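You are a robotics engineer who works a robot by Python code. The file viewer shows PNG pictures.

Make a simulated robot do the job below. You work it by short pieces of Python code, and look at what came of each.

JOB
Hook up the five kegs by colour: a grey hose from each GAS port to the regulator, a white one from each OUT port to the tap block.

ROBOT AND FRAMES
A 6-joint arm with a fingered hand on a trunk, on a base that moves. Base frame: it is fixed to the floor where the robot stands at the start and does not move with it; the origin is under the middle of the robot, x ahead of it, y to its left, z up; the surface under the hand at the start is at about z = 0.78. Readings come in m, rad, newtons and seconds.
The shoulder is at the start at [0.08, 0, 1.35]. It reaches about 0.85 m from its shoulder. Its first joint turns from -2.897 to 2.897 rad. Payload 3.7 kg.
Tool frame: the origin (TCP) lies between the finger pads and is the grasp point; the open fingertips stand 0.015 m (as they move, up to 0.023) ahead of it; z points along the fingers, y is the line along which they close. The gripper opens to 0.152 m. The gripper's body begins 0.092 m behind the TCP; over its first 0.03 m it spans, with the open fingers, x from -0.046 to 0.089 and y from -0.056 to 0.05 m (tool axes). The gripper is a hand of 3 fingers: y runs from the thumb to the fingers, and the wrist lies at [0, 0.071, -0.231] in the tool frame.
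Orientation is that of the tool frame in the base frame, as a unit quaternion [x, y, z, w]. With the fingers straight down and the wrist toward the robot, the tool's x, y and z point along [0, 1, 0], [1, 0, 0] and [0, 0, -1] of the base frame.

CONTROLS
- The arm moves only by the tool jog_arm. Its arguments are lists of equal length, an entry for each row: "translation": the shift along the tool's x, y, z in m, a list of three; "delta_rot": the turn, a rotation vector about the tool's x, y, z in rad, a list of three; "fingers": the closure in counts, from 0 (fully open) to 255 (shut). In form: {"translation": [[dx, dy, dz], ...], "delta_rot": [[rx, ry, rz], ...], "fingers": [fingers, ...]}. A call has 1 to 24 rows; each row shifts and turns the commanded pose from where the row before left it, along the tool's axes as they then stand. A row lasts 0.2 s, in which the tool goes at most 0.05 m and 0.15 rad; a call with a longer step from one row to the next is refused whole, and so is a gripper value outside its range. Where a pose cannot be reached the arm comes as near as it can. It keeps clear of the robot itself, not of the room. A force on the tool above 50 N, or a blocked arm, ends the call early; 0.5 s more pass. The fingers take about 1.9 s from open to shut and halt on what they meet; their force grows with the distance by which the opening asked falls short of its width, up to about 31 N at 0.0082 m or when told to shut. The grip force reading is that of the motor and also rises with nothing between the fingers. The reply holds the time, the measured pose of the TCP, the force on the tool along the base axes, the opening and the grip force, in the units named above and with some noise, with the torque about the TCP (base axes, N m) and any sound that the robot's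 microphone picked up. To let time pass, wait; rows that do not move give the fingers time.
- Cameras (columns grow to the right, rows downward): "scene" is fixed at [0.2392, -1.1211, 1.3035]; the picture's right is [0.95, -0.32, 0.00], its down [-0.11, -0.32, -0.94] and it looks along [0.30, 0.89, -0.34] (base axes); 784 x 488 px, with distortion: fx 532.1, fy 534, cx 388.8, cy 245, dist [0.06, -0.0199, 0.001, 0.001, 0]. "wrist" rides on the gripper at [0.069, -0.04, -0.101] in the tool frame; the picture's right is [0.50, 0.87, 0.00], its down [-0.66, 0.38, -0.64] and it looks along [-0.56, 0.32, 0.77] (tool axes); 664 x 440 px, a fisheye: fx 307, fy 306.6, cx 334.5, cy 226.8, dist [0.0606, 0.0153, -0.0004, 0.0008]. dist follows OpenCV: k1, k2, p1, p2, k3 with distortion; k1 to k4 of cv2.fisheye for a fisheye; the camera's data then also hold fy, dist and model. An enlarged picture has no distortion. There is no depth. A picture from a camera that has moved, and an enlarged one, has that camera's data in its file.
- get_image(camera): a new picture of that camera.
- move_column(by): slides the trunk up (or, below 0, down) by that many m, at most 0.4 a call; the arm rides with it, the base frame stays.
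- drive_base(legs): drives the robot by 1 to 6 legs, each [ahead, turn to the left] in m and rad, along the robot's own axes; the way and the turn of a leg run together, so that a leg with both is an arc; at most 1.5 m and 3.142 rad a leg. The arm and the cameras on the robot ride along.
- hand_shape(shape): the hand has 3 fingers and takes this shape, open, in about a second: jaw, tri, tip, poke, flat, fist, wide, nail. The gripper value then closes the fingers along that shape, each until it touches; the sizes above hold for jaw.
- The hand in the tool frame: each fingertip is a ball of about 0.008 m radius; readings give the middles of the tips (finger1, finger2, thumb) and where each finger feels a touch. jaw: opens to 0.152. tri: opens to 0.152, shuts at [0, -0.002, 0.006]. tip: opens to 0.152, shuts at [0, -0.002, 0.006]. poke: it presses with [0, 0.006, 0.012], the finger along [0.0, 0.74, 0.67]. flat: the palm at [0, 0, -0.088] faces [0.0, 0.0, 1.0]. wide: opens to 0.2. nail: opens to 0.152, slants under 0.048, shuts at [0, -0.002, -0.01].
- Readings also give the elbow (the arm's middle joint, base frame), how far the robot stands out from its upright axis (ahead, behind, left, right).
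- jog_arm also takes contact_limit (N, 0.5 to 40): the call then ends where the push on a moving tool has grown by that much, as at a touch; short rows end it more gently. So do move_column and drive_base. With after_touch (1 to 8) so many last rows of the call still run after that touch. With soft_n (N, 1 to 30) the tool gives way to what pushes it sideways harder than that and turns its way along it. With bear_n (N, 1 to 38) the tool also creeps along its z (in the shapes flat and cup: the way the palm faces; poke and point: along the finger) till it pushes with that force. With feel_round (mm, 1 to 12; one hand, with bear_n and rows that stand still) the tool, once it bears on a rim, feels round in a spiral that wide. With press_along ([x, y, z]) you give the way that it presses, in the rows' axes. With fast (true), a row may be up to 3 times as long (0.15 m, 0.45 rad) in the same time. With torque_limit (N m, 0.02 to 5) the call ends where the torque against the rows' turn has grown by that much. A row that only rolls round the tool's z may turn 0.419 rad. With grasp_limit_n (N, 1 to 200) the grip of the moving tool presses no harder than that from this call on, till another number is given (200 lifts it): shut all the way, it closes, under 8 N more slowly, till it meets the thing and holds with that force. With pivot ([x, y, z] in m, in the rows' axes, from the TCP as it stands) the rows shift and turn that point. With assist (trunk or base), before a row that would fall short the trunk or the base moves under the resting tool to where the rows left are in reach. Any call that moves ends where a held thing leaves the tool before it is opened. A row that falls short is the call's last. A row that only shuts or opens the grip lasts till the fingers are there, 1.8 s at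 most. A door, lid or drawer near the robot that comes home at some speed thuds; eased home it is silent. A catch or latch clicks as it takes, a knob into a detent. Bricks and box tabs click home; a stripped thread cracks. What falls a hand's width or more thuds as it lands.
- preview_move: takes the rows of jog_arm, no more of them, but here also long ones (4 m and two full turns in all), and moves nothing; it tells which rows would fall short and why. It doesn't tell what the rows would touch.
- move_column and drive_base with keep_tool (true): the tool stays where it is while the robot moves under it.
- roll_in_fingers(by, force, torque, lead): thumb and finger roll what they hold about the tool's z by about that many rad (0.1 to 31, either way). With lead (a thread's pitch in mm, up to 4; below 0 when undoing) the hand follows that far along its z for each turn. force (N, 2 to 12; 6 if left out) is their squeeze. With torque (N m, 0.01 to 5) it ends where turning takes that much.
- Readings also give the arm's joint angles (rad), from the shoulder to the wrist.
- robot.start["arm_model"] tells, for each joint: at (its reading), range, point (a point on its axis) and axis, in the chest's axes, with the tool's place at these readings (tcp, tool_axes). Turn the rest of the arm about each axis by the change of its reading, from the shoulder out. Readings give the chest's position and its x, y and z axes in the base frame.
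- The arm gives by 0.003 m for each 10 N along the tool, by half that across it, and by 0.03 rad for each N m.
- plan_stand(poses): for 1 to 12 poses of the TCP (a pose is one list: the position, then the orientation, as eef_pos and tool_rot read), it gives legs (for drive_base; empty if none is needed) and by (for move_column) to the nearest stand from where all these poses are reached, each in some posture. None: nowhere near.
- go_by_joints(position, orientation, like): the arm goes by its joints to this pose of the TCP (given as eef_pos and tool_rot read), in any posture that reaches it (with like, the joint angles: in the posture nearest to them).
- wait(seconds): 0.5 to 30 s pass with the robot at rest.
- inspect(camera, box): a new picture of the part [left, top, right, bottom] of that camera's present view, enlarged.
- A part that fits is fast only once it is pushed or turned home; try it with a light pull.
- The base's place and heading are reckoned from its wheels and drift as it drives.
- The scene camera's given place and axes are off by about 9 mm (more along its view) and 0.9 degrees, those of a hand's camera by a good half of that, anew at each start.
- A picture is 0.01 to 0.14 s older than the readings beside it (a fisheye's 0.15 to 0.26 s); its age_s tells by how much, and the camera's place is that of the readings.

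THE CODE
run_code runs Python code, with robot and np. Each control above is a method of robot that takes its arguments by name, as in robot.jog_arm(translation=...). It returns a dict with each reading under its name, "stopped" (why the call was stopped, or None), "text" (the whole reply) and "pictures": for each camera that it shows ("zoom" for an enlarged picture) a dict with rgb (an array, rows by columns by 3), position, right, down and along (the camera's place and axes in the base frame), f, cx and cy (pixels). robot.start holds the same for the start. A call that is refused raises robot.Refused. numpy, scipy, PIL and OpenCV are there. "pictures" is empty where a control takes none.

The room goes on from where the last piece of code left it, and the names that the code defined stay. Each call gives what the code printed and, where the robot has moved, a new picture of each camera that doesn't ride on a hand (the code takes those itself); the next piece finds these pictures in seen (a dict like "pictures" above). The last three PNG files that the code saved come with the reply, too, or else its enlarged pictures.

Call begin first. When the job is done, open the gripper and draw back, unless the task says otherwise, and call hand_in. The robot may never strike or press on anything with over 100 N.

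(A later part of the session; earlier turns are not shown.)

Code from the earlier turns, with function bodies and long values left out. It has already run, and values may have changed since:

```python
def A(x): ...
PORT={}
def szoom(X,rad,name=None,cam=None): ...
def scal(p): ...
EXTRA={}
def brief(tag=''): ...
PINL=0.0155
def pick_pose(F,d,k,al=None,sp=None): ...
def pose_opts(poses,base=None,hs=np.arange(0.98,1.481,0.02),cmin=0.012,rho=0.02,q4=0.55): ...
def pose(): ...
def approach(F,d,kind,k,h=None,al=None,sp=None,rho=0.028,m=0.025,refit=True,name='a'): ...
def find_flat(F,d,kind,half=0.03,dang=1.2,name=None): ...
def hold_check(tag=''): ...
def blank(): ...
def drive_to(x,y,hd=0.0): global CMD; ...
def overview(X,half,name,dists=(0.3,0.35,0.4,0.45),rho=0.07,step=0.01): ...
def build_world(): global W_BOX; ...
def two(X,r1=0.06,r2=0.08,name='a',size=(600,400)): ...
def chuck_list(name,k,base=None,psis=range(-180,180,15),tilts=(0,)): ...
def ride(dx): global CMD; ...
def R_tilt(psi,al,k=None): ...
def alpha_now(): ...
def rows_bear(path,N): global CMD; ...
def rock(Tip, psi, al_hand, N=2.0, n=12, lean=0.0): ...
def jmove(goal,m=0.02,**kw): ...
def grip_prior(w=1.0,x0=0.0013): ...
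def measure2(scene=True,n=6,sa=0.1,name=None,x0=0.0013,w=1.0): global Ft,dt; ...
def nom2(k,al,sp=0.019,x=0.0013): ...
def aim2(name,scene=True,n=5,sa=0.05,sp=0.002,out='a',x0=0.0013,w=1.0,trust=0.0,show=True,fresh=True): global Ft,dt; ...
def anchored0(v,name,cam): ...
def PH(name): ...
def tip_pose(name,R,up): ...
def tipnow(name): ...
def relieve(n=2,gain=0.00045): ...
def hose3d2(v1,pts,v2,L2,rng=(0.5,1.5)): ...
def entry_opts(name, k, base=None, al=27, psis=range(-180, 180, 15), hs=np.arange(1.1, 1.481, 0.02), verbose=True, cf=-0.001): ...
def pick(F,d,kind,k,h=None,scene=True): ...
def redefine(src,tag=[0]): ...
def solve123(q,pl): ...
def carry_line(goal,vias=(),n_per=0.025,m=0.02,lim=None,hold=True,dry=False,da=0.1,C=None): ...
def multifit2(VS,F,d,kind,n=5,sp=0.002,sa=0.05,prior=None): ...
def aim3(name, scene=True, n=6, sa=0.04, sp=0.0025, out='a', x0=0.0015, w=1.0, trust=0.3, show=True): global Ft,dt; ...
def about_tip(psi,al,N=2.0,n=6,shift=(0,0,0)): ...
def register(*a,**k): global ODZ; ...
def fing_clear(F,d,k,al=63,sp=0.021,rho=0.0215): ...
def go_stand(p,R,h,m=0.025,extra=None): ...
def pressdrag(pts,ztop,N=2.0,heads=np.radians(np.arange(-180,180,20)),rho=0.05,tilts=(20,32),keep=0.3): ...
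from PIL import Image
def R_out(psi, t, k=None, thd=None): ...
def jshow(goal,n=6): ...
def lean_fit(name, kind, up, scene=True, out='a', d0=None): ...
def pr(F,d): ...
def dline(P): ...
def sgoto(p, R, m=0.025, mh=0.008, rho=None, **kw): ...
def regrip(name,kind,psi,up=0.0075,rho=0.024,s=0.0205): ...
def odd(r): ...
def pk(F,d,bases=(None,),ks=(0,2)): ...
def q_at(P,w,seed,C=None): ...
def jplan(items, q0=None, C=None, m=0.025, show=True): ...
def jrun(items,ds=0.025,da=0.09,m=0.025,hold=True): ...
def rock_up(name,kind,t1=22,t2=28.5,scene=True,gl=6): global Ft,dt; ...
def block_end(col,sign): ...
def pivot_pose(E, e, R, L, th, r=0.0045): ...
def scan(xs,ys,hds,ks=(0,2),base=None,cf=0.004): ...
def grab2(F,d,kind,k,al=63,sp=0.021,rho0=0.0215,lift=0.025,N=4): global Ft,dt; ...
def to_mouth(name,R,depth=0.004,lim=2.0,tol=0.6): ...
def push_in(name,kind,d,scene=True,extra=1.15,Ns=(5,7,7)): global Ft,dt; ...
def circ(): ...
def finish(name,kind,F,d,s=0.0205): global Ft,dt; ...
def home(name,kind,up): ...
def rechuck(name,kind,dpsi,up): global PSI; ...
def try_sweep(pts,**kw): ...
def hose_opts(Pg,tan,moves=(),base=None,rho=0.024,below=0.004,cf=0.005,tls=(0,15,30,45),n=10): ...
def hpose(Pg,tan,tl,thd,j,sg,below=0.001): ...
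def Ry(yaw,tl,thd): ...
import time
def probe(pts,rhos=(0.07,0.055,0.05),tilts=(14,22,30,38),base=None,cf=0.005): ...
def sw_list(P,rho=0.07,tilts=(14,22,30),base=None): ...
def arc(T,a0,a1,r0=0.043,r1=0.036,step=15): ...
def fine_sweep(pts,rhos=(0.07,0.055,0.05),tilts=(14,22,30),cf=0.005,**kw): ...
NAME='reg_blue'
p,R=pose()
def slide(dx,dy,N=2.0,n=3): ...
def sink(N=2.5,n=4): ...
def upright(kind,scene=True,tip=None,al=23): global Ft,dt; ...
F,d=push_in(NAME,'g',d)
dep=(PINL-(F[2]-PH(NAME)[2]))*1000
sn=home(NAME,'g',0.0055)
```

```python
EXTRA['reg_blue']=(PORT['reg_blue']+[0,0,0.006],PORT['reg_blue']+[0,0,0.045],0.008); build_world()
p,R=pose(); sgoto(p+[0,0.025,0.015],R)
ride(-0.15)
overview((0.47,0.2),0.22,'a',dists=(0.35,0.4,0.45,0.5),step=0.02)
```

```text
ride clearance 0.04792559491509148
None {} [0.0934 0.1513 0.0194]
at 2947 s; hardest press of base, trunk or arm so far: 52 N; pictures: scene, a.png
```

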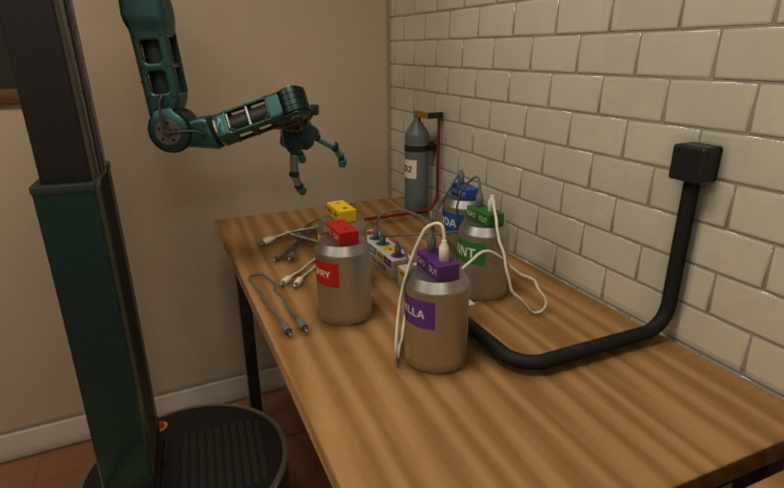

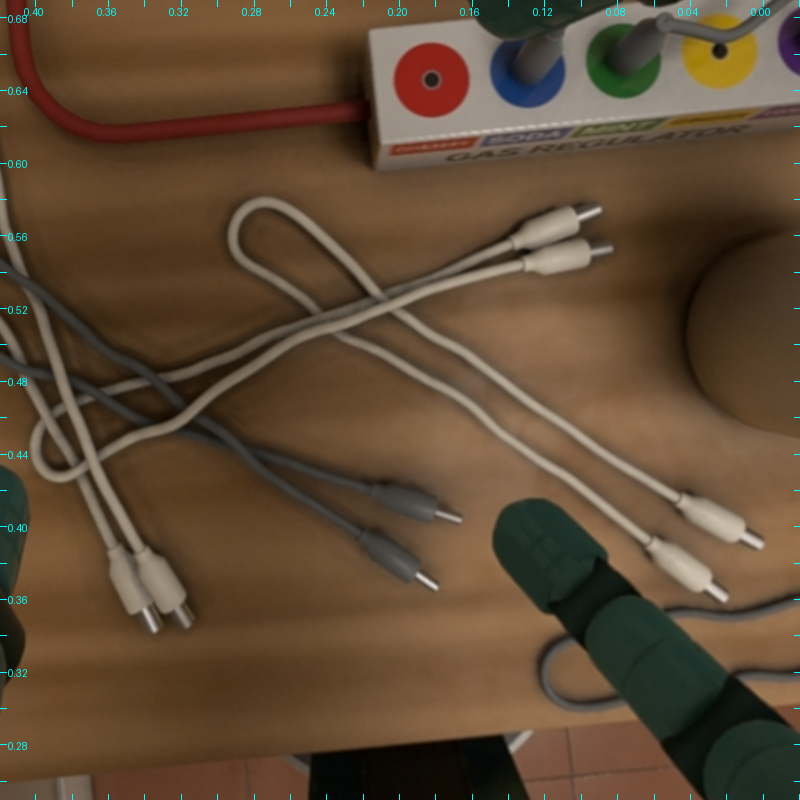

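```python
t0=time.time()
def ent_tab(name,bases,ks=(0,1,2),mn=0.38):
    for b in bases:
        row=[]
        for k in ks:
            o=entry_opts(name,k,b,verbose=False,hs=np.arange(1.2,1.481,0.04))
            o=[x for x in o if x[0]>mn]
            if o: row.append('k%d:'%k+','.join('%d'%x[1] for x in o))
        print(name,b[:2],' '.join(row))
BS=[(x,y,0.0) for y in (0.15,0.0) for x in (0.08,0.18)]
for n in ['tap_yellow','tap_blue','tap_red','reg_red','reg_yellow']: ent_tab(n,BS)
print(time.time()-t0); blank()
```

```text
tap_yellow (0.08, 0.15) k0:-120,150 k1:-180,45,60,75 k2:-75,75
tap_yellow (0.18, 0.15) k0:-120,150 k1:-180,30,45,60,75 k2:-105,-90,-75,-60,60,75
tap_yellow (0.08, 0.0) k0:-120,150 k1:-180,-165,-150,60,75,105 k2:-90,-75,-60,60,75,105
tap_yellow (0.18, 0.0) k0:-120,150 k1:-165,-150,45,60,75 k2:-105,-90,-75,-60,60,75,105,120
tap_blue (0.08, 0.15) k0:-120,120 k1:75
tap_blue (0.18, 0.15) k0:-120,120 k1:75,90 k2:105,120
tap_blue (0.08, 0.0) k0:-165,-120 k1:-165,-150,75,90
tap_blue (0.18, 0.0) k0:-120 k1:-165,75,90 k2:-60,90,105,120
tap_red (0.08, 0.15) k1:120
tap_red (0.18, 0.15) k0:120 k1:120
tap_red (0.08, 0.0) k0:120 k1:120
tap_red (0.18, 0.0) k0:120 k1:120
reg_red (0.08, 0.15) k0:-150,-60 k1:-150,-135,75,90,105,120 k2:-135,-120,-60,-45,-30,75,90,105,120
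reg_red (0.18, 0.15) k0:-60,-45 k1:-135,75,90,105,120 k2:-120,-60,-45,-30,75,90,105,120
reg_red (0.08, 0.0) k0:-150,-135,-120,-60,-45 k1:-150,-135,-120,75,90,105,120 k2:-60,-30,-15,75,90,105,120
reg_red (0.18, 0.0) k0:-150,-60,-45,-30 k1:-135,-120,90,105,120 k2:-150,-60,-45,-30,-15,75,90,105,120
reg_yellow (0.08, 0.15) k2:-60
reg_yellow (0.18, 0.15) k2:-60
reg_yellow (0.08, 0.0) k0:-60 k1:120 k2:-60
reg_yellow (0.18, 0.0) k0:-60 k1:120 k2:-60,120
11.179812669754028
at 2947 s; hardest press of base, trunk or arm so far: 52 N; pictures: a.png
```

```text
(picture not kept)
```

```python
BS=[(x,y,0.0) for y in (0.15,0.0) for x in (-0.02,0.08)]
for n in ['gas_yellow','out_yellow','gas_red','out_red']: ent_tab(n,BS)
ent_tab('out_blue',[(0.15,0.15,0),(0.23,0.15,0),(0.15,0.0,0),(0.23,0,0)])
LO={'W1a':((.395,.012),-122),'W1b':((.367,.03),-128),'G2a':((.408,.18),-104),'G2b':((.374,.19),-124),'W2a':((.571,.103),-72),'W2b':((.551,.096),-82),'W3a':((.355,.322),-155),'W3b':((.353,.34),-160),'G3a':((.379,-.192),-81),'G3b':((.347,-.197),-81)}
def pk_tab(Fxy,hd,bases,ks=(0,1,2),tag=''):
    F=A([*Fxy,0.788]); d=A([np.cos(np.radians(hd)),np.sin(np.radians(hd)),0]); row=[]
    for b in bases:
        s=''
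        for k in ks:
            g=pick_pose(F,d,k,63,0.021); o=pose_opts([g,(g[0]+[0,0,0.05],g[1])],b,np.arange(1.12,1.481,0.04))
            if o and max(o)[0]>0.3: s+='k%d(%.2f)'%(k,max(o)[1])
        if s: row.append('%s%s'%(b[:2],s))
    print(tag,Fxy,hd,'fing',fing_clear(F,d,0),' '.join(row))
for n,(f,hd) in LO.items(): pk_tab(f,hd,[(x,y,0.0) for y in (0.15,0.0) for x in (-0.2,-0.1,0.0,0.08,0.16)],tag=n)
blank()
```

```text
gas_yellow (-0.02, 0.15) k0:-180,-165,-150,-120,-105,-90,-75,135,150,165 k1:-180,-165,45,60,75,90,120,135,150,165 k2:-90,-75,-60,-45,15,30,45,60
gas_yellow (0.08, 0.15) k0:-120,-105,-90,135,150,165 k1:-180,45,60,75,150,165
gas_yellow (-0.02, 0.0) k0:-180,-165,-150,-135,-105,-90,-75,-60,150,165 k1:-180,-165,-150,60,75,90,105,135,150,165 k2:-60,-45,-30,30,45,60
gas_yellow (0.08, 0.0) k0:-90,-75,165 k1:-165,-150,75,90,105
out_yellow (-0.02, 0.15) k0:-180,-165,-120,-105,-90,-75,120,135,150,165 k1:-180,-165,30,45,60,75,120,135,150,165 k2:-105,-90,-75,-60,-45,0,15,30,45,60
out_yellow (0.08, 0.15) k0:-180,-165,-135,-120,-105,-90,120,135,150,165 k1:-180,30,45,60,75,120,135,150,165 k2:-60,0
out_yellow (-0.02, 0.0) k0:-180,-165,-150,-105,-90,-75,-60,150,165 k1:-180,-165,-150,45,60,75,90,135,150,165 k2:-60,-45,-30,15,30,45,60
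out_yellow (0.08, 0.0) k0:-105,-90,-75,150,165 k1:-180,-165,60,75,90
gas_red (-0.02, 0.15) k0:-180,-165,-135,-120,-105,-90,105,120,135,150,165 k1:-180,30,45,60,75,105,120,135,150,165 k2:-120,-105,-90,-75,-60,-15,0,15,30,45,60
gas_red (0.08, 0.15) k0:-180,-150,-135,-120,-105,105,120,135,150,165 k1:15,30,45,60,90,105,120,135,150,165 k2:-90,-75,-15,0
gas_red (-0.02, 0.0) k0:-180,-165,-150,-120,-105,-90,-75,135,150,165 k1:-180,-165,45,60,75,90,120,135,150,165 k2:-75,-60,-45,15,30
gas_red (0.08, 0.0) k0:-120,-105,-90,135 k1:-180,45,60,75
out_red (-0.02, 0.15) k0:-180,-135,-120,-105,105,120,135,150,165 k1:-180,30,45,60,105,120,135,150,165 k2:-150,-135,-120,-105,-90,-75,-60,-15,0,15,30,45,60,75
out_red (0.08, 0.15) k0:-180,-150,-135,-120,-105,105,120,135,150,165 k1:0,15,30,45,60,90,105,120,135,150,165 k2:-105,-90,-75,-15,0,15
out_red (-0.02, 0.0) k0:-180,-165,-120,-105,-90,-75,120,135,150,165 k1:-180,-165,30,45,60,75,120,135,150,165 k2:-90,-75,-60,-45,0,15,30,45
out_red (0.08, 0.0) k0:-135,-120,-105,120,135,150 k1:-180,45,60,75,165
out_blue (0.15, 0.15) k0:-120,-105,135,150,165 k1:135,150,165
out_blue (0.23, 0.15) k0:-120,-105,-90,135,150,165 k1:60,135,150,165 k2:-105,-90,-75,-60
out_blue (0.15, 0.0) k0:-105,-90,150,165 k1:150,165
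out_blue (0.23, 0) k0:-105,-90,-75,150,165 k1:150,165 k2:-105,-90,-75,-60
W1a (0.395, 0.012) -122 fing (-0.0401, 25, 14) 
W1b (0.367, 0.03) -128 fing (-0.008, 25, 14) 
G2a (0.408, 0.18) -104 fing (0.1086, 25, 3) (-0.2, 0.15)k0(1.12) (-0.1, 0.15)k0(1.16) (-0.1, 0.0)k0(1.36) (0.0, 0.0)k0(1.44) (0.08, 0.0)k0(1.48)k1(1.44) (0.16, 0.0)k0(1.48)k1(1.48)
G2b (0.374, 0.19) -124 fing (0.1119, 25, 14) (-0.2, 0.15)k0(1.32) (-0.1, 0.15)k0(1.40) (0.0, 0.15)k0(1.48) (0.08, 0.15)k0(1.48)k1(1.48) (-0.2, 0.0)k0(1.16) (-0.1, 0.0)k0(1.32) (0.0, 0.0)k0(1.40)k1(1.40) (0.08, 0.0)k0(1.44)k1(1.44) (0.16, 0.0)k0(1.48)k1(1.48)
W2a (0.571, 0.103) -72 fing (-0.0169, 18, 3) (-0.1, 0.15)k2(1.12) (0.0, 0.15)k2(1.32) (0.08, 0.15)k2(1.40) (0.16, 0.15)k2(1.44)
W2b (0.551, 0.096) -82 fing (-0.0074, 18, 3) (-0.1, 0.15)k2(1.12) (0.0, 0.15)k2(1.32) (0.08, 0.15)k2(1.40) (0.16, 0.15)k2(1.44)
W3a (0.355, 0.322) -155 fing (0.1656, 18, 27) (-0.2, 0.15)k0(1.12) (-0.1, 0.15)k0(1.32)k1(1.32) (0.0, 0.15)k0(1.40)k1(1.40) (0.08, 0.15)k0(1.44)k1(1.48) (0.16, 0.15)k0(1.48)k1(1.48) (-0.1, 0.0)k1(1.20) (0.0, 0.0)k1(1.32) (0.08, 0.0)k1(1.40) (0.16, 0.0)k1(1.44)
W3b (0.353, 0.34) -160 fing (0.1669, 23, 27) (-0.1, 0.15)k0(1.32)k1(1.32) (0.0, 0.15)k0(1.40)k1(1.40) (0.08, 0.15)k0(1.44)k1(1.48) (0.16, 0.15)k0(1.48)k1(1.48) (-0.1, 0.0)k1(1.16) (0.0, 0.0)k1(1.32) (0.08, 0.0)k1(1.40) (0.16, 0.0)k1(1.44)
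G3a (0.379, -0.192) -81 fing (-0.0528, 25, 11) 
G3b (0.347, -0.197) -81 fing (-0.0207, 25, 11) (-0.2, 0.15)k2(1.28) (-0.1, 0.15)k2(1.40) (0.0, 0.15)k2(1.16) (-0.2, 0.0)k2(1.32) (-0.1, 0.0)k2(1.40) (0.0, 0.0)k2(1.48)
at 2947 s; hardest press of base, trunk or arm so far: 52 N; pictures: a.png
```

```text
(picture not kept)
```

```python
overview((0.47,0.38),0.16,'b',dists=(0.3,0.35,0.4,0.45),step=0.02)
drive_to(0.08,0.0)
overview((0.40,0.2),0.12,'a')
```

```text
drive: arm clearance 0.159 leg dist 0.468 column u 0.224
None {}
register 7  shift mm [-2.2  5.3  0.5] rot 0.0127 resid max 0.28
register 7  shift mm [ 0.  -0.   0.4] rot 0.0002 resid max 0.29
base [ 0.0806 -0.0009  0.0254]
at 2976 s; hardest press of base, trunk or arm so far: 52 N; pictures: scene, b.png, a.png
```

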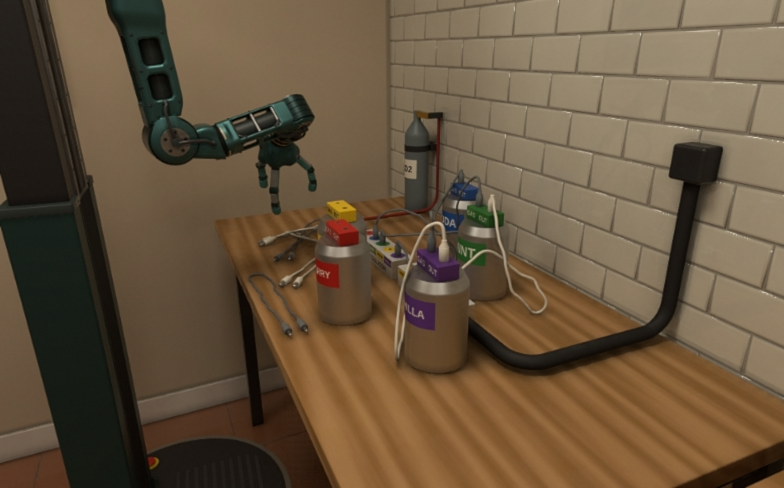

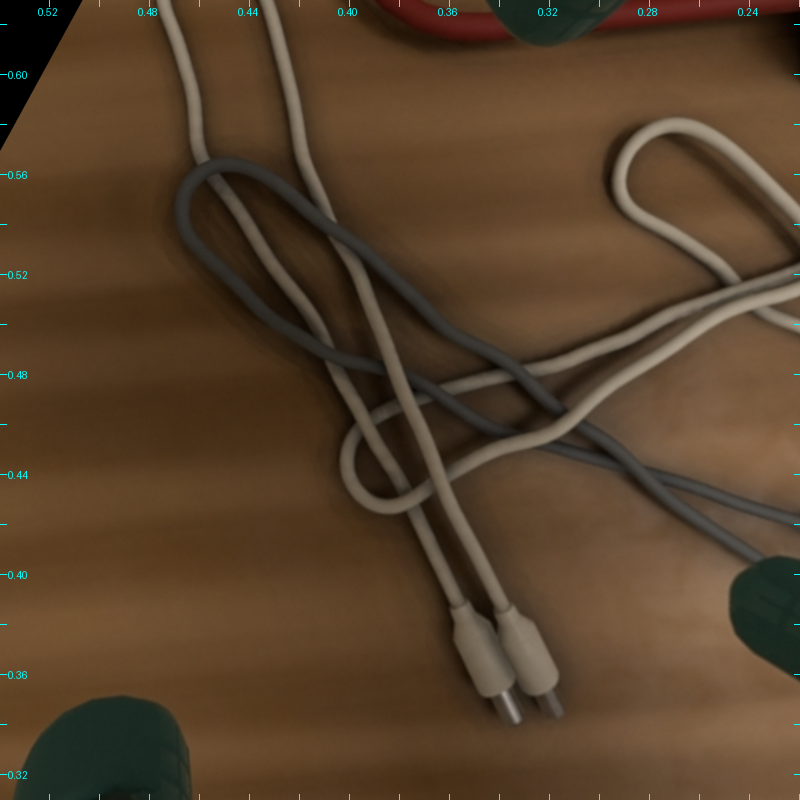

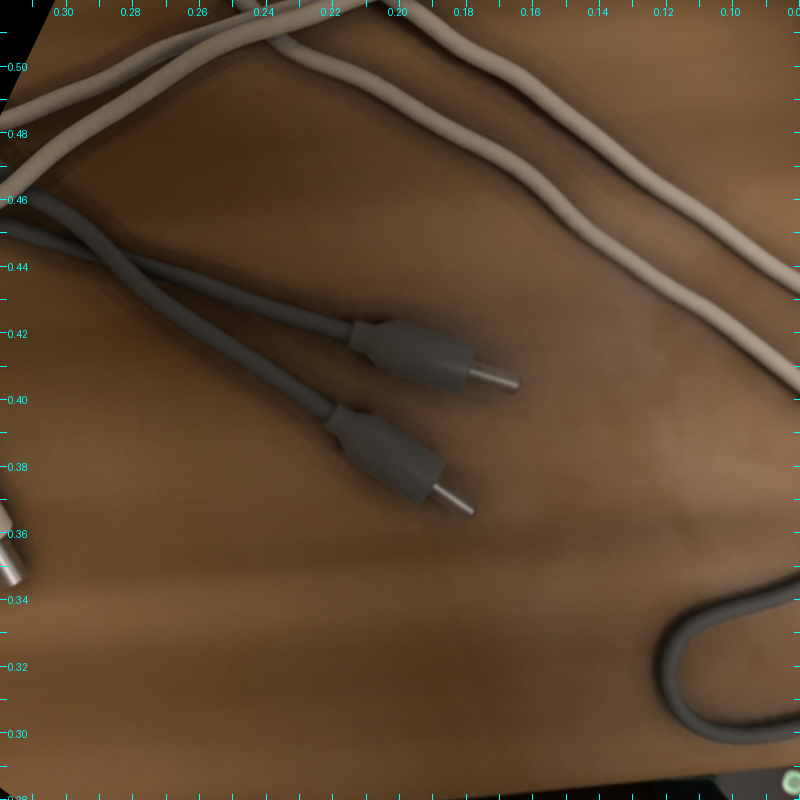

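```python
for b in [(0.10,0.2,0),(0.15,0.22,0),(0.15,0.22,0.4)]:
    print(b)
    for c in [[(0.66,0.455),(0.73,0.51),(0.78,0.57)],[(0.66,0.455),(0.70,0.48),(0.74,0.52)],[(0.545,0.45),(0.56,0.53),(0.55,0.62)]]:
        probe(c,rhos=(0.07,0.05),tilts=(14,22,30),base=b)
blank()
```

```text
(0.1, 0.2, 0)
[(0.66, 0.455), (0.73, 0.51), (0.78, 0.57)] 0.07 no sweep pose
[(0.66, 0.455), (0.73, 0.51), (0.78, 0.57)] 0.05 no sweep pose
[(0.66, 0.455), (0.7, 0.48), (0.74, 0.52)] 0.07 sweep 0.25 1.22 0 -120 30
[(0.545, 0.45), (0.56, 0.53), (0.55, 0.62)] 0.07 sweep 0.51 1.36 2 75 14
(0.15, 0.22, 0)
[(0.66, 0.455), (0.73, 0.51), (0.78, 0.57)] 0.07 no sweep pose
[(0.66, 0.455), (0.73, 0.51), (0.78, 0.57)] 0.05 sweep 0.15 1.16 1 -135 30
[(0.66, 0.455), (0.7, 0.48), (0.74, 0.52)] 0.07 sweep 0.44 1.3 2 0 14
[(0.545, 0.45), (0.56, 0.53), (0.55, 0.62)] 0.07 sweep 0.54 1.42 2 75 14
(0.15, 0.22, 0.4)
[(0.66, 0.455), (0.73, 0.51), (0.78, 0.57)] 0.07 sweep 0.05 1.16 0 -60 14
[(0.66, 0.455), (0.7, 0.48), (0.74, 0.52)] 0.07 sweep 0.45 1.32 2 0 14
[(0.545, 0.45), (0.56, 0.53), (0.55, 0.62)] 0.07 sweep 0.55 1.44 2 75 14
at 2976 s; hardest press of base, trunk or arm so far: 52 N; pictures: a.png
```

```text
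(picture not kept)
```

```python
drive_to(0.14,0.22)
overview((0.62,0.48),0.18,'a',step=0.02)
```

```text
drive: arm clearance 0.093 leg dist 0.386 column u 0.215
None {}
register 3 ['reg_red', 'gas_yellow', 'out_yellow'] shift mm [-1.7  3.1  0. ] rot -0.0024 resid max 0.09
register 3 ['reg_red', 'gas_yellow', 'out_yellow'] shift mm [-0.   0.   0.1] rot -0.0002 resid max 0.09
base [0.1405 0.2194 0.0098]
at 3001 s; hardest press of base, trunk or arm so far: 52 N; pictures: scene, a.png
```

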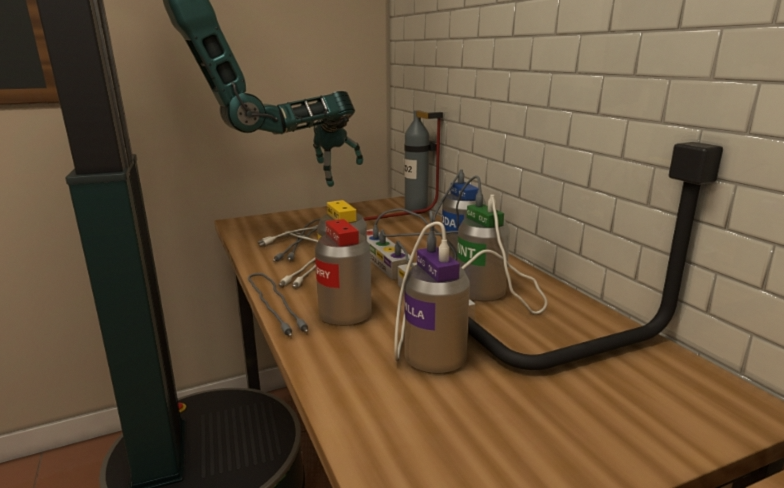

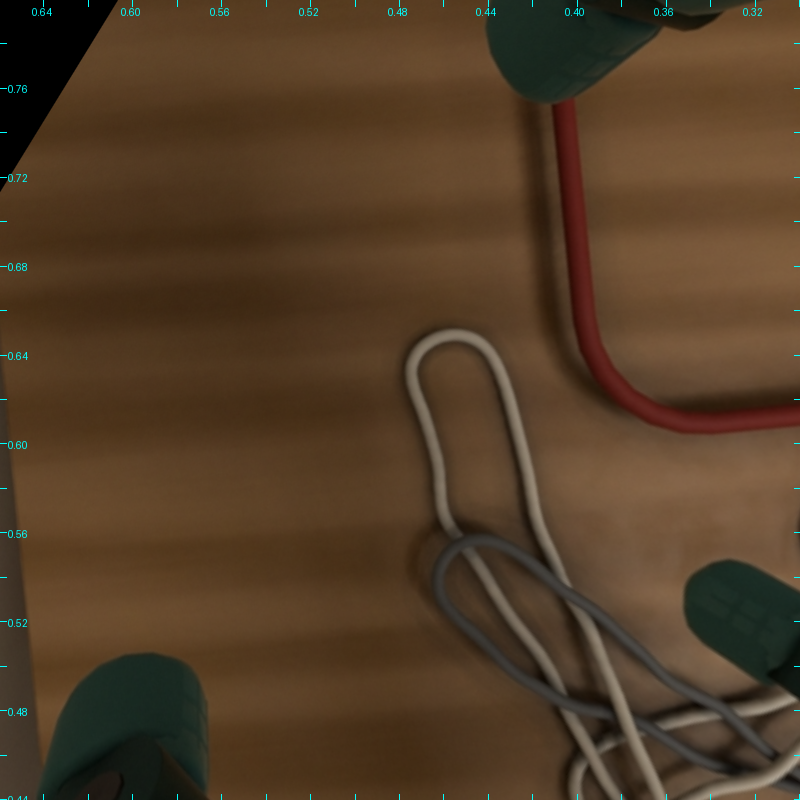

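```python
fine_sweep([(0.626,0.453),(0.70,0.48),(0.755,0.525)],h=0.0095)
overview((0.54,0.40),0.22,'a',dists=(0.35,0.4,0.45),step=0.02)
```

```text
sweep 0.32 1.28 2 0 14
in F [0.3, 0.0, 0.0] open 0.1221 grip 0.1 rho [69.7 69.7 70.2] tz [6.  6.  6.8] h [35.6 35.6  9.4] touch []
swept F [-0.2, 0.3, -0.1] open 0.1238 grip 0.0 rho [69.7 69.7 69.8] tz [6.  6.  5.5] h [34.3 34.5  9.9] touch []
at 3036 s; hardest press of base, trunk or arm so far: 52 N; pictures: scene, a.png
```

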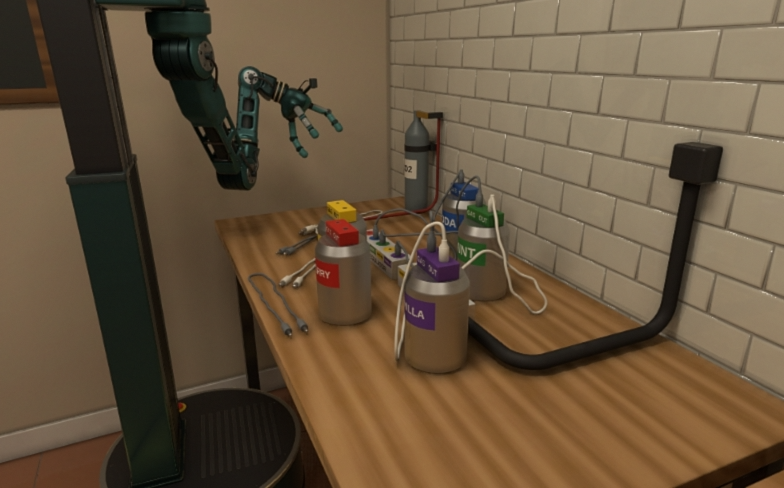

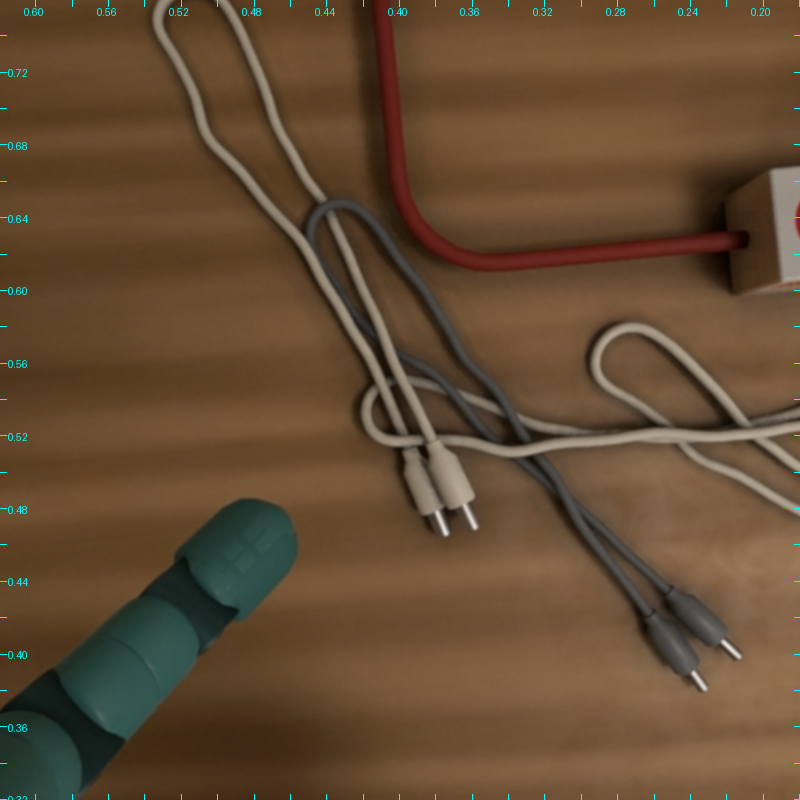

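```python
ride(-0.1)
overview((0.42,0.27),0.09,'a')
```

```text
ride clearance 0.14435853515949768
None {} [0.0409 0.2238 0.0058]
at 3041 s; hardest press of base, trunk or arm so far: 52 N; pictures: scene, a.png
```

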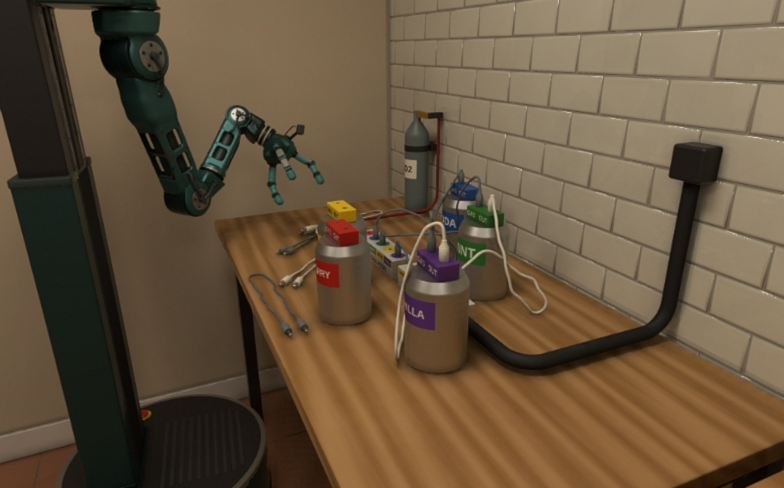

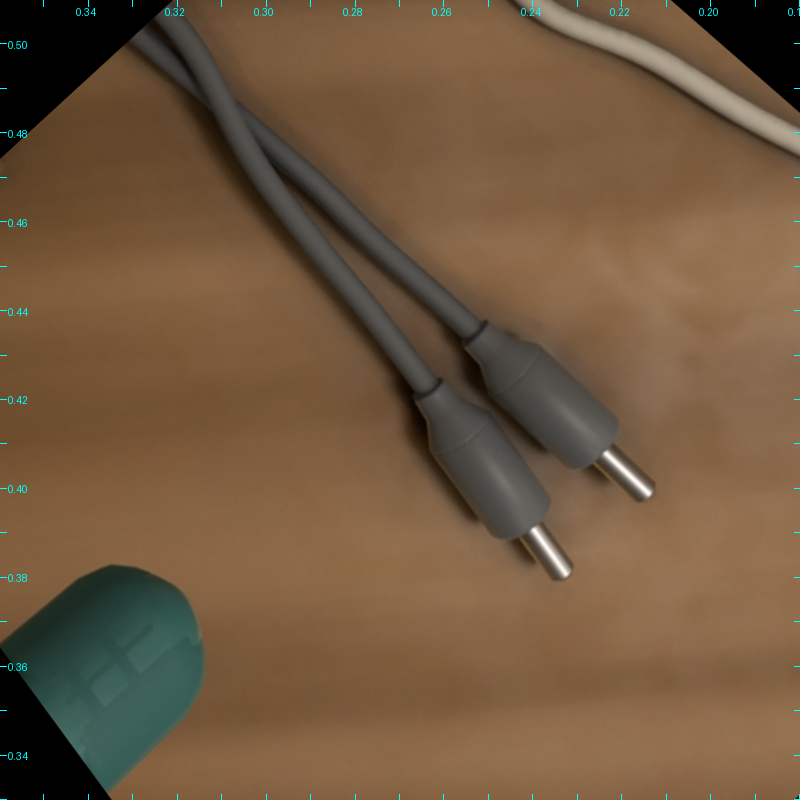

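```python
fine_sweep([(0.391,0.225),(0.399,0.236),(0.388,0.26),(0.376,0.288)])
overview((0.42,0.28),0.1,'a')
```

```text
sweep 0.34 1.28 0 -180 14
in F [0.4, 0.0, 0.5] open 0.1237 grip 0.1 rho [69.7 69.7 69.8] tz [6.  6.  5.6] h [ 8.8 34.8 35. ] touch []
swept F [-1.3, 0.0, 1.1] open 0.1238 grip 0.0 rho [69.7 69.7 69.8] tz [6.  6.  5.6] h [10.7 36.6 37. ] touch []
at 3068 s; hardest press of base, trunk or arm so far: 52 N; pictures: scene, a.png
```

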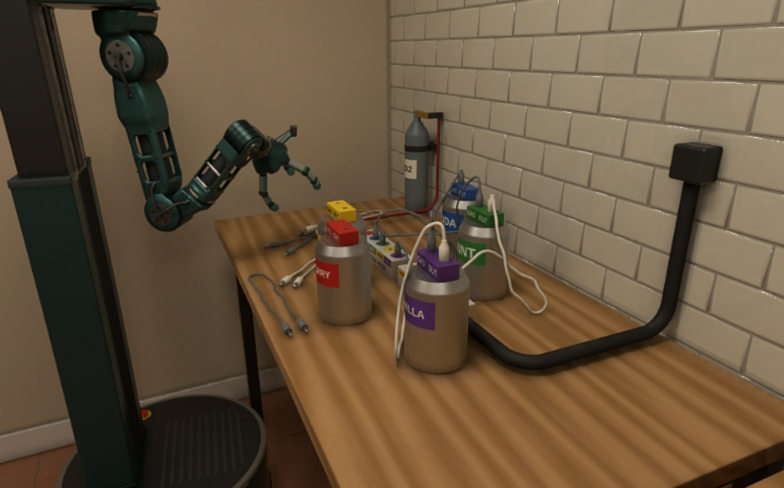

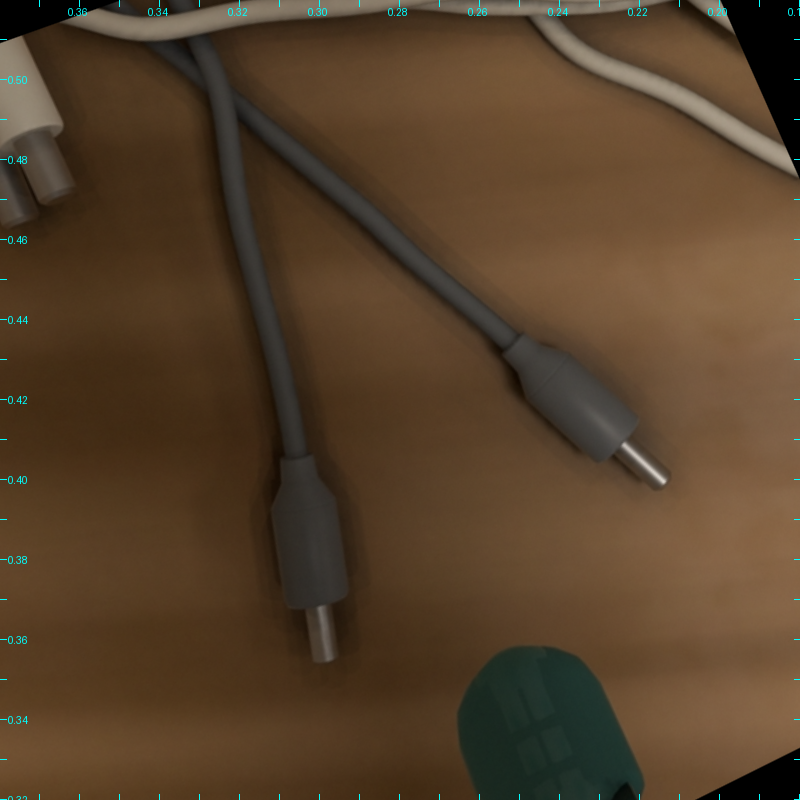

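```python
pk((0.369,0.30),-173,ks=(0,1)); pk((0.409,0.226),-133,ks=(0,1))
for b in (None,(-0.04,0.224,0.006)):
    print(b)
    for k in (0,1): entry_opts('gas_yellow',k,b,hs=np.arange(1.32,1.481,0.04))
blank()
```

```text
[0.369 0.3  ] -173 None k 0 (0.58, 1.46, 0.28, 0.073) (1.4, 1.48) fing 0.153 [-0.43, 0.27, 0.9, -0.54, -1.46, -1.79]
[0.369 0.3  ] -173 None k 1 (0.525, 1.48, 0.3, 0.038) (1.36, 1.48) fing 0.153 [-0.07, 0.26, 0.84, 0.62, -1.26, 1.95]
[0.409 0.226] -133 None k 0 (0.6, 1.48, 0.31, 0.073) (1.32, 1.48) fing 0.097 [-0.33, 0.18, 0.96, -0.66, -1.01, -2.39]
[0.409 0.226] -133 None k 1 (0.302, 1.46, 0.08, 0.038) (1.44, 1.46) fing 0.097 [-0.05, 0.44, 0.62, 0.37, -1.54, 1.37]
None
   0 (0.569, -180, 1.4, 0.003, 0.01, [0.54, 0.08, 2.07, -0.17, -1.17, -2.49], (1.32, 1.48))
   0 (0.414, -165, 1.32, 0.003, 0.01, [0.65, 0.25, 2.21, 0.16, -1.46, -2.78], (1.32, 1.48))
   0 (0.437, -135, 1.48, 0.002, 0.009, [0.8, 0.19, 1.62, 0.78, -1.15, 2.68], (1.44, 1.48))
   0 (0.6, -120, 1.48, 0.002, 0.007, [0.83, 0.29, 1.48, 0.92, -1.34, 2.45], (1.36, 1.48))
   0 (0.6, -105, 1.48, 0.002, 0.007, [0.83, 0.4, 1.3, 0.99, -1.51, 2.25], (1.32, 1.48))
   0 (0.485, -90, 1.48, 0.002, 0.007, [0.81, 0.52, 1.09, 1.01, -1.67, 2.04], (1.4, 1.48))
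   0 (0.342, -75, 1.48, 0.002, 0.007, [0.78, 0.66, 0.84, 0.97, -1.8, 1.82], (1.48, 1.48))
   0 (0.488, 120, 1.48, 0.003, 0.01, [0.21, 0.25, 1.53, -1.01, -1.67, -1.27], (1.4, 1.48))
   0 (0.6, 135, 1.48, 0.002, 0.009, [0.25, 0.15, 1.67, -0.94, -1.45, -1.47], (1.32, 1.48))
   0 (0.6, 150, 1.44, 0.002, 0.009, [0.32, 0.1, 1.89, -0.77, -1.32, -1.81], (1.32, 1.48))
   0 (0.597, 165, 1.4, 0.002, 0.01, [0.42, 0.1, 2.06, -0.49, -1.27, -2.17], (1.32, 1.48))
   1 (0.502, -180, 1.48, 0.003, 0.01, [0.82, 0.24, 1.55, 1.01, -1.66, 1.28], (1.4, 1.48))
   1 (0.334, 15, 1.48, 0.003, 0.01, [0.26, 0.67, 0.81, -0.96, -1.81, -1.8], (1.48, 1.48))
   1 (0.475, 30, 1.48, 0.002, 0.009, [0.22, 0.53, 1.07, -1.0, -1.68, -2.03], (1.4, 1.48))
   1 (0.6, 45, 1.48, 0.002, 0.009, [0.2, 0.41, 1.29, -0.99, -1.52, -2.23], (1.32, 1.48))
   1 (0.6, 60, 1.48, 0.002, 0.009, [0.2, 0.3, 1.46, -0.92, -1.35, -2.44], (1.36, 1.48))
   1 (0.455, 75, 1.48, 0.003, 0.01, [0.23, 0.19, 1.61, -0.79, -1.16, -2.67], (1.44, 1.48))
   1 (0.399, 105, 1.32, 0.003, 0.01, [0.38, 0.25, 2.21, -0.18, -1.46, 2.79], (1.32, 1.44))
   1 (0.576, 120, 1.4, 0.003, 0.01, [0.49, 0.08, 2.07, 0.14, -1.16, 2.51], (1.32, 1.48))
   1 (0.57, 135, 1.4, 0.002, 0.009, [0.6, 0.09, 2.06, 0.47, -1.26, 2.19], (1.32, 1.48))
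   1 (0.597, 150, 1.4, 0.002, 0.009, [0.71, 0.14, 2.0, 0.73, -1.42, 1.93], (1.32, 1.48))
   1 (0.6, 165, 1.44, 0.002, 0.01, [0.78, 0.17, 1.8, 0.92, -1.52, 1.6], (1.32, 1.48))
(-0.04, 0.224, 0.006)
   0 (0.6, -180, 1.48, 0.003, 0.01, [0.43, 0.23, 1.56, -0.34, -0.84, -2.27], (1.32, 1.48))
   0 (0.493, -165, 1.48, 0.003, 0.01, [0.53, 0.24, 1.54, 0.07, -0.78, -2.74], (1.32, 1.48))
   0 (0.396, -135, 1.48, 0.002, 0.009, [0.67, 0.37, 1.34, 0.73, -0.99, 2.72], (1.48, 1.48))
   0 (0.6, -120, 1.48, 0.002, 0.007, [0.7, 0.49, 1.16, 0.9, -1.16, 2.44], (1.36, 1.48))
   0 (0.6, -105, 1.48, 0.002, 0.007, [0.71, 0.63, 0.9, 1.0, -1.32, 2.17], (1.32, 1.48))
   0 (0.535, -90, 1.4, 0.002, 0.007, [0.71, 0.76, 0.95, 1.01, -1.63, 2.19], (1.32, 1.44))
   0 (0.35, -75, 1.36, 0.002, 0.007, [0.68, 0.93, 0.76, 1.02, -1.82, 2.04], (1.36, 1.36))
   0 (0.368, 105, 1.48, 0.003, 0.01, [0.17, 0.67, 0.83, -0.97, -1.77, -0.86], (1.48, 1.48))
   0 (0.539, 120, 1.48, 0.003, 0.01, [0.18, 0.51, 1.11, -1.01, -1.62, -1.12], (1.4, 1.48))
   0 (0.6, 135, 1.48, 0.002, 0.009, [0.21, 0.4, 1.31, -0.97, -1.42, -1.34], (1.32, 1.48))
   0 (0.6, 150, 1.48, 0.002, 0.009, [0.26, 0.31, 1.45, -0.85, -1.2, -1.58], (1.32, 1.48))
   0 (0.6, 165, 1.48, 0.002, 0.01, [0.34, 0.25, 1.53, -0.65, -0.99, -1.88], (1.32, 1.48))
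   1 (0.6, -180, 1.48, 0.003, 0.01, [0.69, 0.43, 1.25, 0.99, -1.49, 1.27], (1.32, 1.48))
   1 (0.477, -165, 1.48, 0.003, 0.01, [0.71, 0.56, 1.03, 1.0, -1.68, 1.04], (1.4, 1.48))
   1 (0.447, 30, 1.4, 0.002, 0.009, [0.19, 0.87, 0.72, -1.0, -1.7, -2.0], (1.32, 1.4))
   1 (0.6, 45, 1.44, 0.002, 0.009, [0.18, 0.71, 0.89, -1.0, -1.5, -2.14], (1.32, 1.48))
   1 (0.6, 60, 1.48, 0.002, 0.009, [0.17, 0.58, 1.0, -0.97, -1.27, -2.26], (1.32, 1.48))
   1 (0.58, 75, 1.48, 0.003, 0.01, [0.19, 0.44, 1.23, -0.86, -1.1, -2.53], (1.4, 1.48))
   1 (0.6, 120, 1.48, 0.003, 0.01, [0.39, 0.23, 1.56, 0.07, -0.79, 2.58], (1.32, 1.48))
   1 (0.6, 135, 1.48, 0.002, 0.009, [0.49, 0.23, 1.56, 0.46, -0.88, 2.12], (1.32, 1.48))
   1 (0.6, 150, 1.48, 0.002, 0.009, [0.57, 0.27, 1.51, 0.73, -1.06, 1.77], (1.32, 1.48))
   1 (0.6, 165, 1.48, 0.002, 0.01, [0.64, 0.33, 1.4, 0.9, -1.28, 1.5], (1.32, 1.48))
at 3068 s; hardest press of base, trunk or arm so far: 52 N; pictures: a.png
```

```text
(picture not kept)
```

```python
F=A([0.369,0.30,0.788]); d=A([np.cos(np.radians(-173)),np.sin(np.radians(-173)),0])
F,d=find_flat(F,d,'g',half=0.008,dang=0.2)
F,d=approach(F,d,'g',0,h=1.46,al=63,sp=0.021,name=None)
ok=grab2(F,d,'g',0); print(ok)
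if ok:
    measure2(scene=True,sa=0.05,name='a')
    p,R=pose(); sgoto(p+[0,0,0.02],R); ride(-0.10); brief('pulled'); hold_check()
    two(A([0.48,0.33,0.79]),0.2,0.2,name='b',size=(750,500))
```

```text
found 0.84 [0.3701 0.3009 0.788 ] [-0.9913 -0.1315  0.    ] [(182, 191, 191)]
trunk 1.46 [(0.585, 1.46, 0.28, 0.073)]
plug [0.3713 0.2997 0.788 ] [-0.9931 -0.1174  0.    ] [(139, 139, 196)] moved [ 0.0012 -0.0011  0.    ]
STOP: stopped in row 19: the force on the tool changed by as much as was asked; the commanded po
down F [-0.18, 0.45, 1.09] open 0.0268 grip 0.1 rho [21.4 21.9 21.7] tz [ -9.9 -10.2 -10.6] h [22.8  8.2  8.8] touch [None, [-24, 9, -2], [-4, -25, -3]]
   off along -0.6 lat -1.4 z -2.4
near F [-0.8, -0.14, 3.38] open 0.0225 grip 0.1 rho [19.6 17.8 19.6] tz [ -9.8  -9.8 -10. ] h [21.6  8.5  8.6] touch [None, [-21, 7, -3], [-5, -22, -3]]
shut F [-0.66, 0.27, 3.09] open 0.017 grip 6.4 rho [16.  15.6 16.4] tz [-10.8 -11.2  -9.6] h [20.6 10.2  8.7] touch [[9, 7, -7], [-10, 2, -11], [-3, -12, -10]]
lift F [-0.01, -0.3, -0.33] open 0.0157 grip 7.9 rho [14.6 15.2 16.1] tz [-10.1 -10.8 -11.9] h [41.  31.9 32.6] touch [[7, 7, -4], [-10, 2, -8], [-2, -11, -11]]
True
  fit 94 tip [18.3  9.2  8.2] [0.7372 0.4196 0.5296] [(27, 42, 193), (88, 119, 194)] [[-2.7, -1.8]]
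  fit 93 tip [18.3  9.3  8.3] [0.7346 0.4218 0.5315] [(22, 41, 192), (91, 119, 194)] [[-2.6, -1.8]]
alpha 58.0 side -0.3  sp 18.2  axis offset from pinch (u,v,z) mm [-1.  -0.6  1.7]
ride clearance 0.044563010131815545
None {} [-0.0562  0.2224  0.0058]
pulled F [-0.2, 0.25, -0.08] open 0.0156 grip 7.9 rho [14.6 15.2 16.1] tz [ -9.9 -10.8 -11.9] h [62.8 53.9 54.6] touch [[8, 6, -4], [-10, 2, -8], [-3, -11, -10]]
at 3101 s; hardest press of base, trunk or arm so far: 52 N; pictures: scene, a.png, b.png
```

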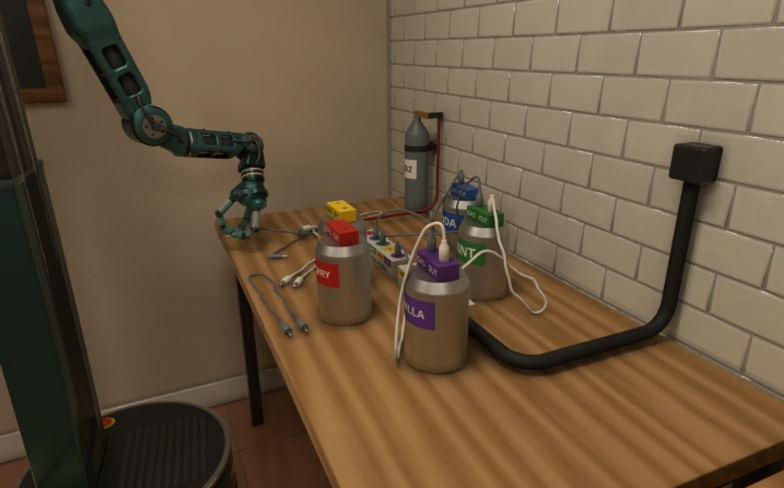

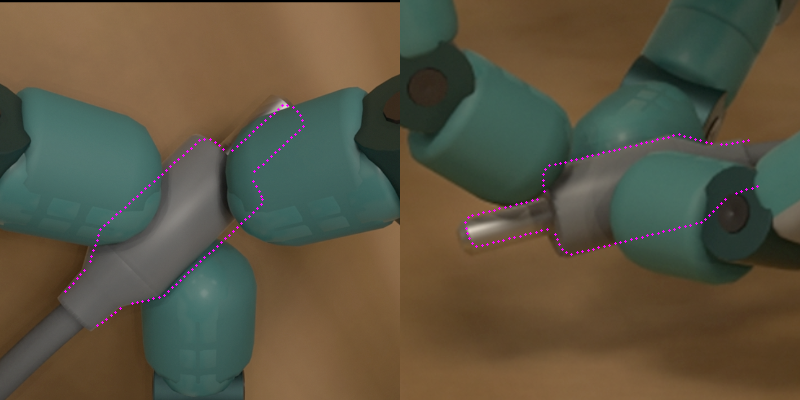

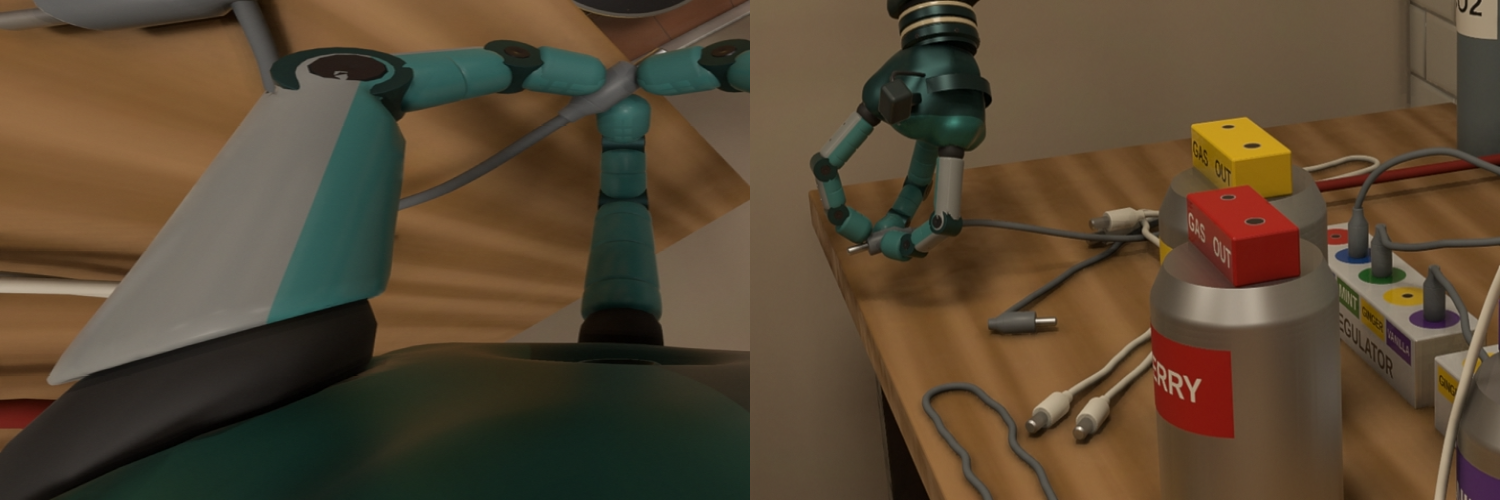

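```python
p,R=pose(); sgoto(p+[0.0,-0.03,0.06],R,ds=0.015); ride(-0.06); brief('pulled'); hold_check()
s=scal(szoom(A([0.42,0.27,0.8]),0.16)); Image.fromarray(s['rgb']).resize((1176,732)).save('b.png')
```

```text
ride clearance 0.10380322787335199
None {} [-0.1164  0.2202  0.0068]
pulled F [-0.24, 0.34, -0.25] open 0.0154 grip 7.4 rho [14.6 15.2 16.1] tz [ -9.9 -10.8 -11.9] h [122.9 114.  114.7] touch [[9, 6, -4], [-10, 2, -8], [-4, -12, -9]]
at 3105 s; hardest press of base, trunk or arm so far: 52 N; pictures: scene, b.png
```

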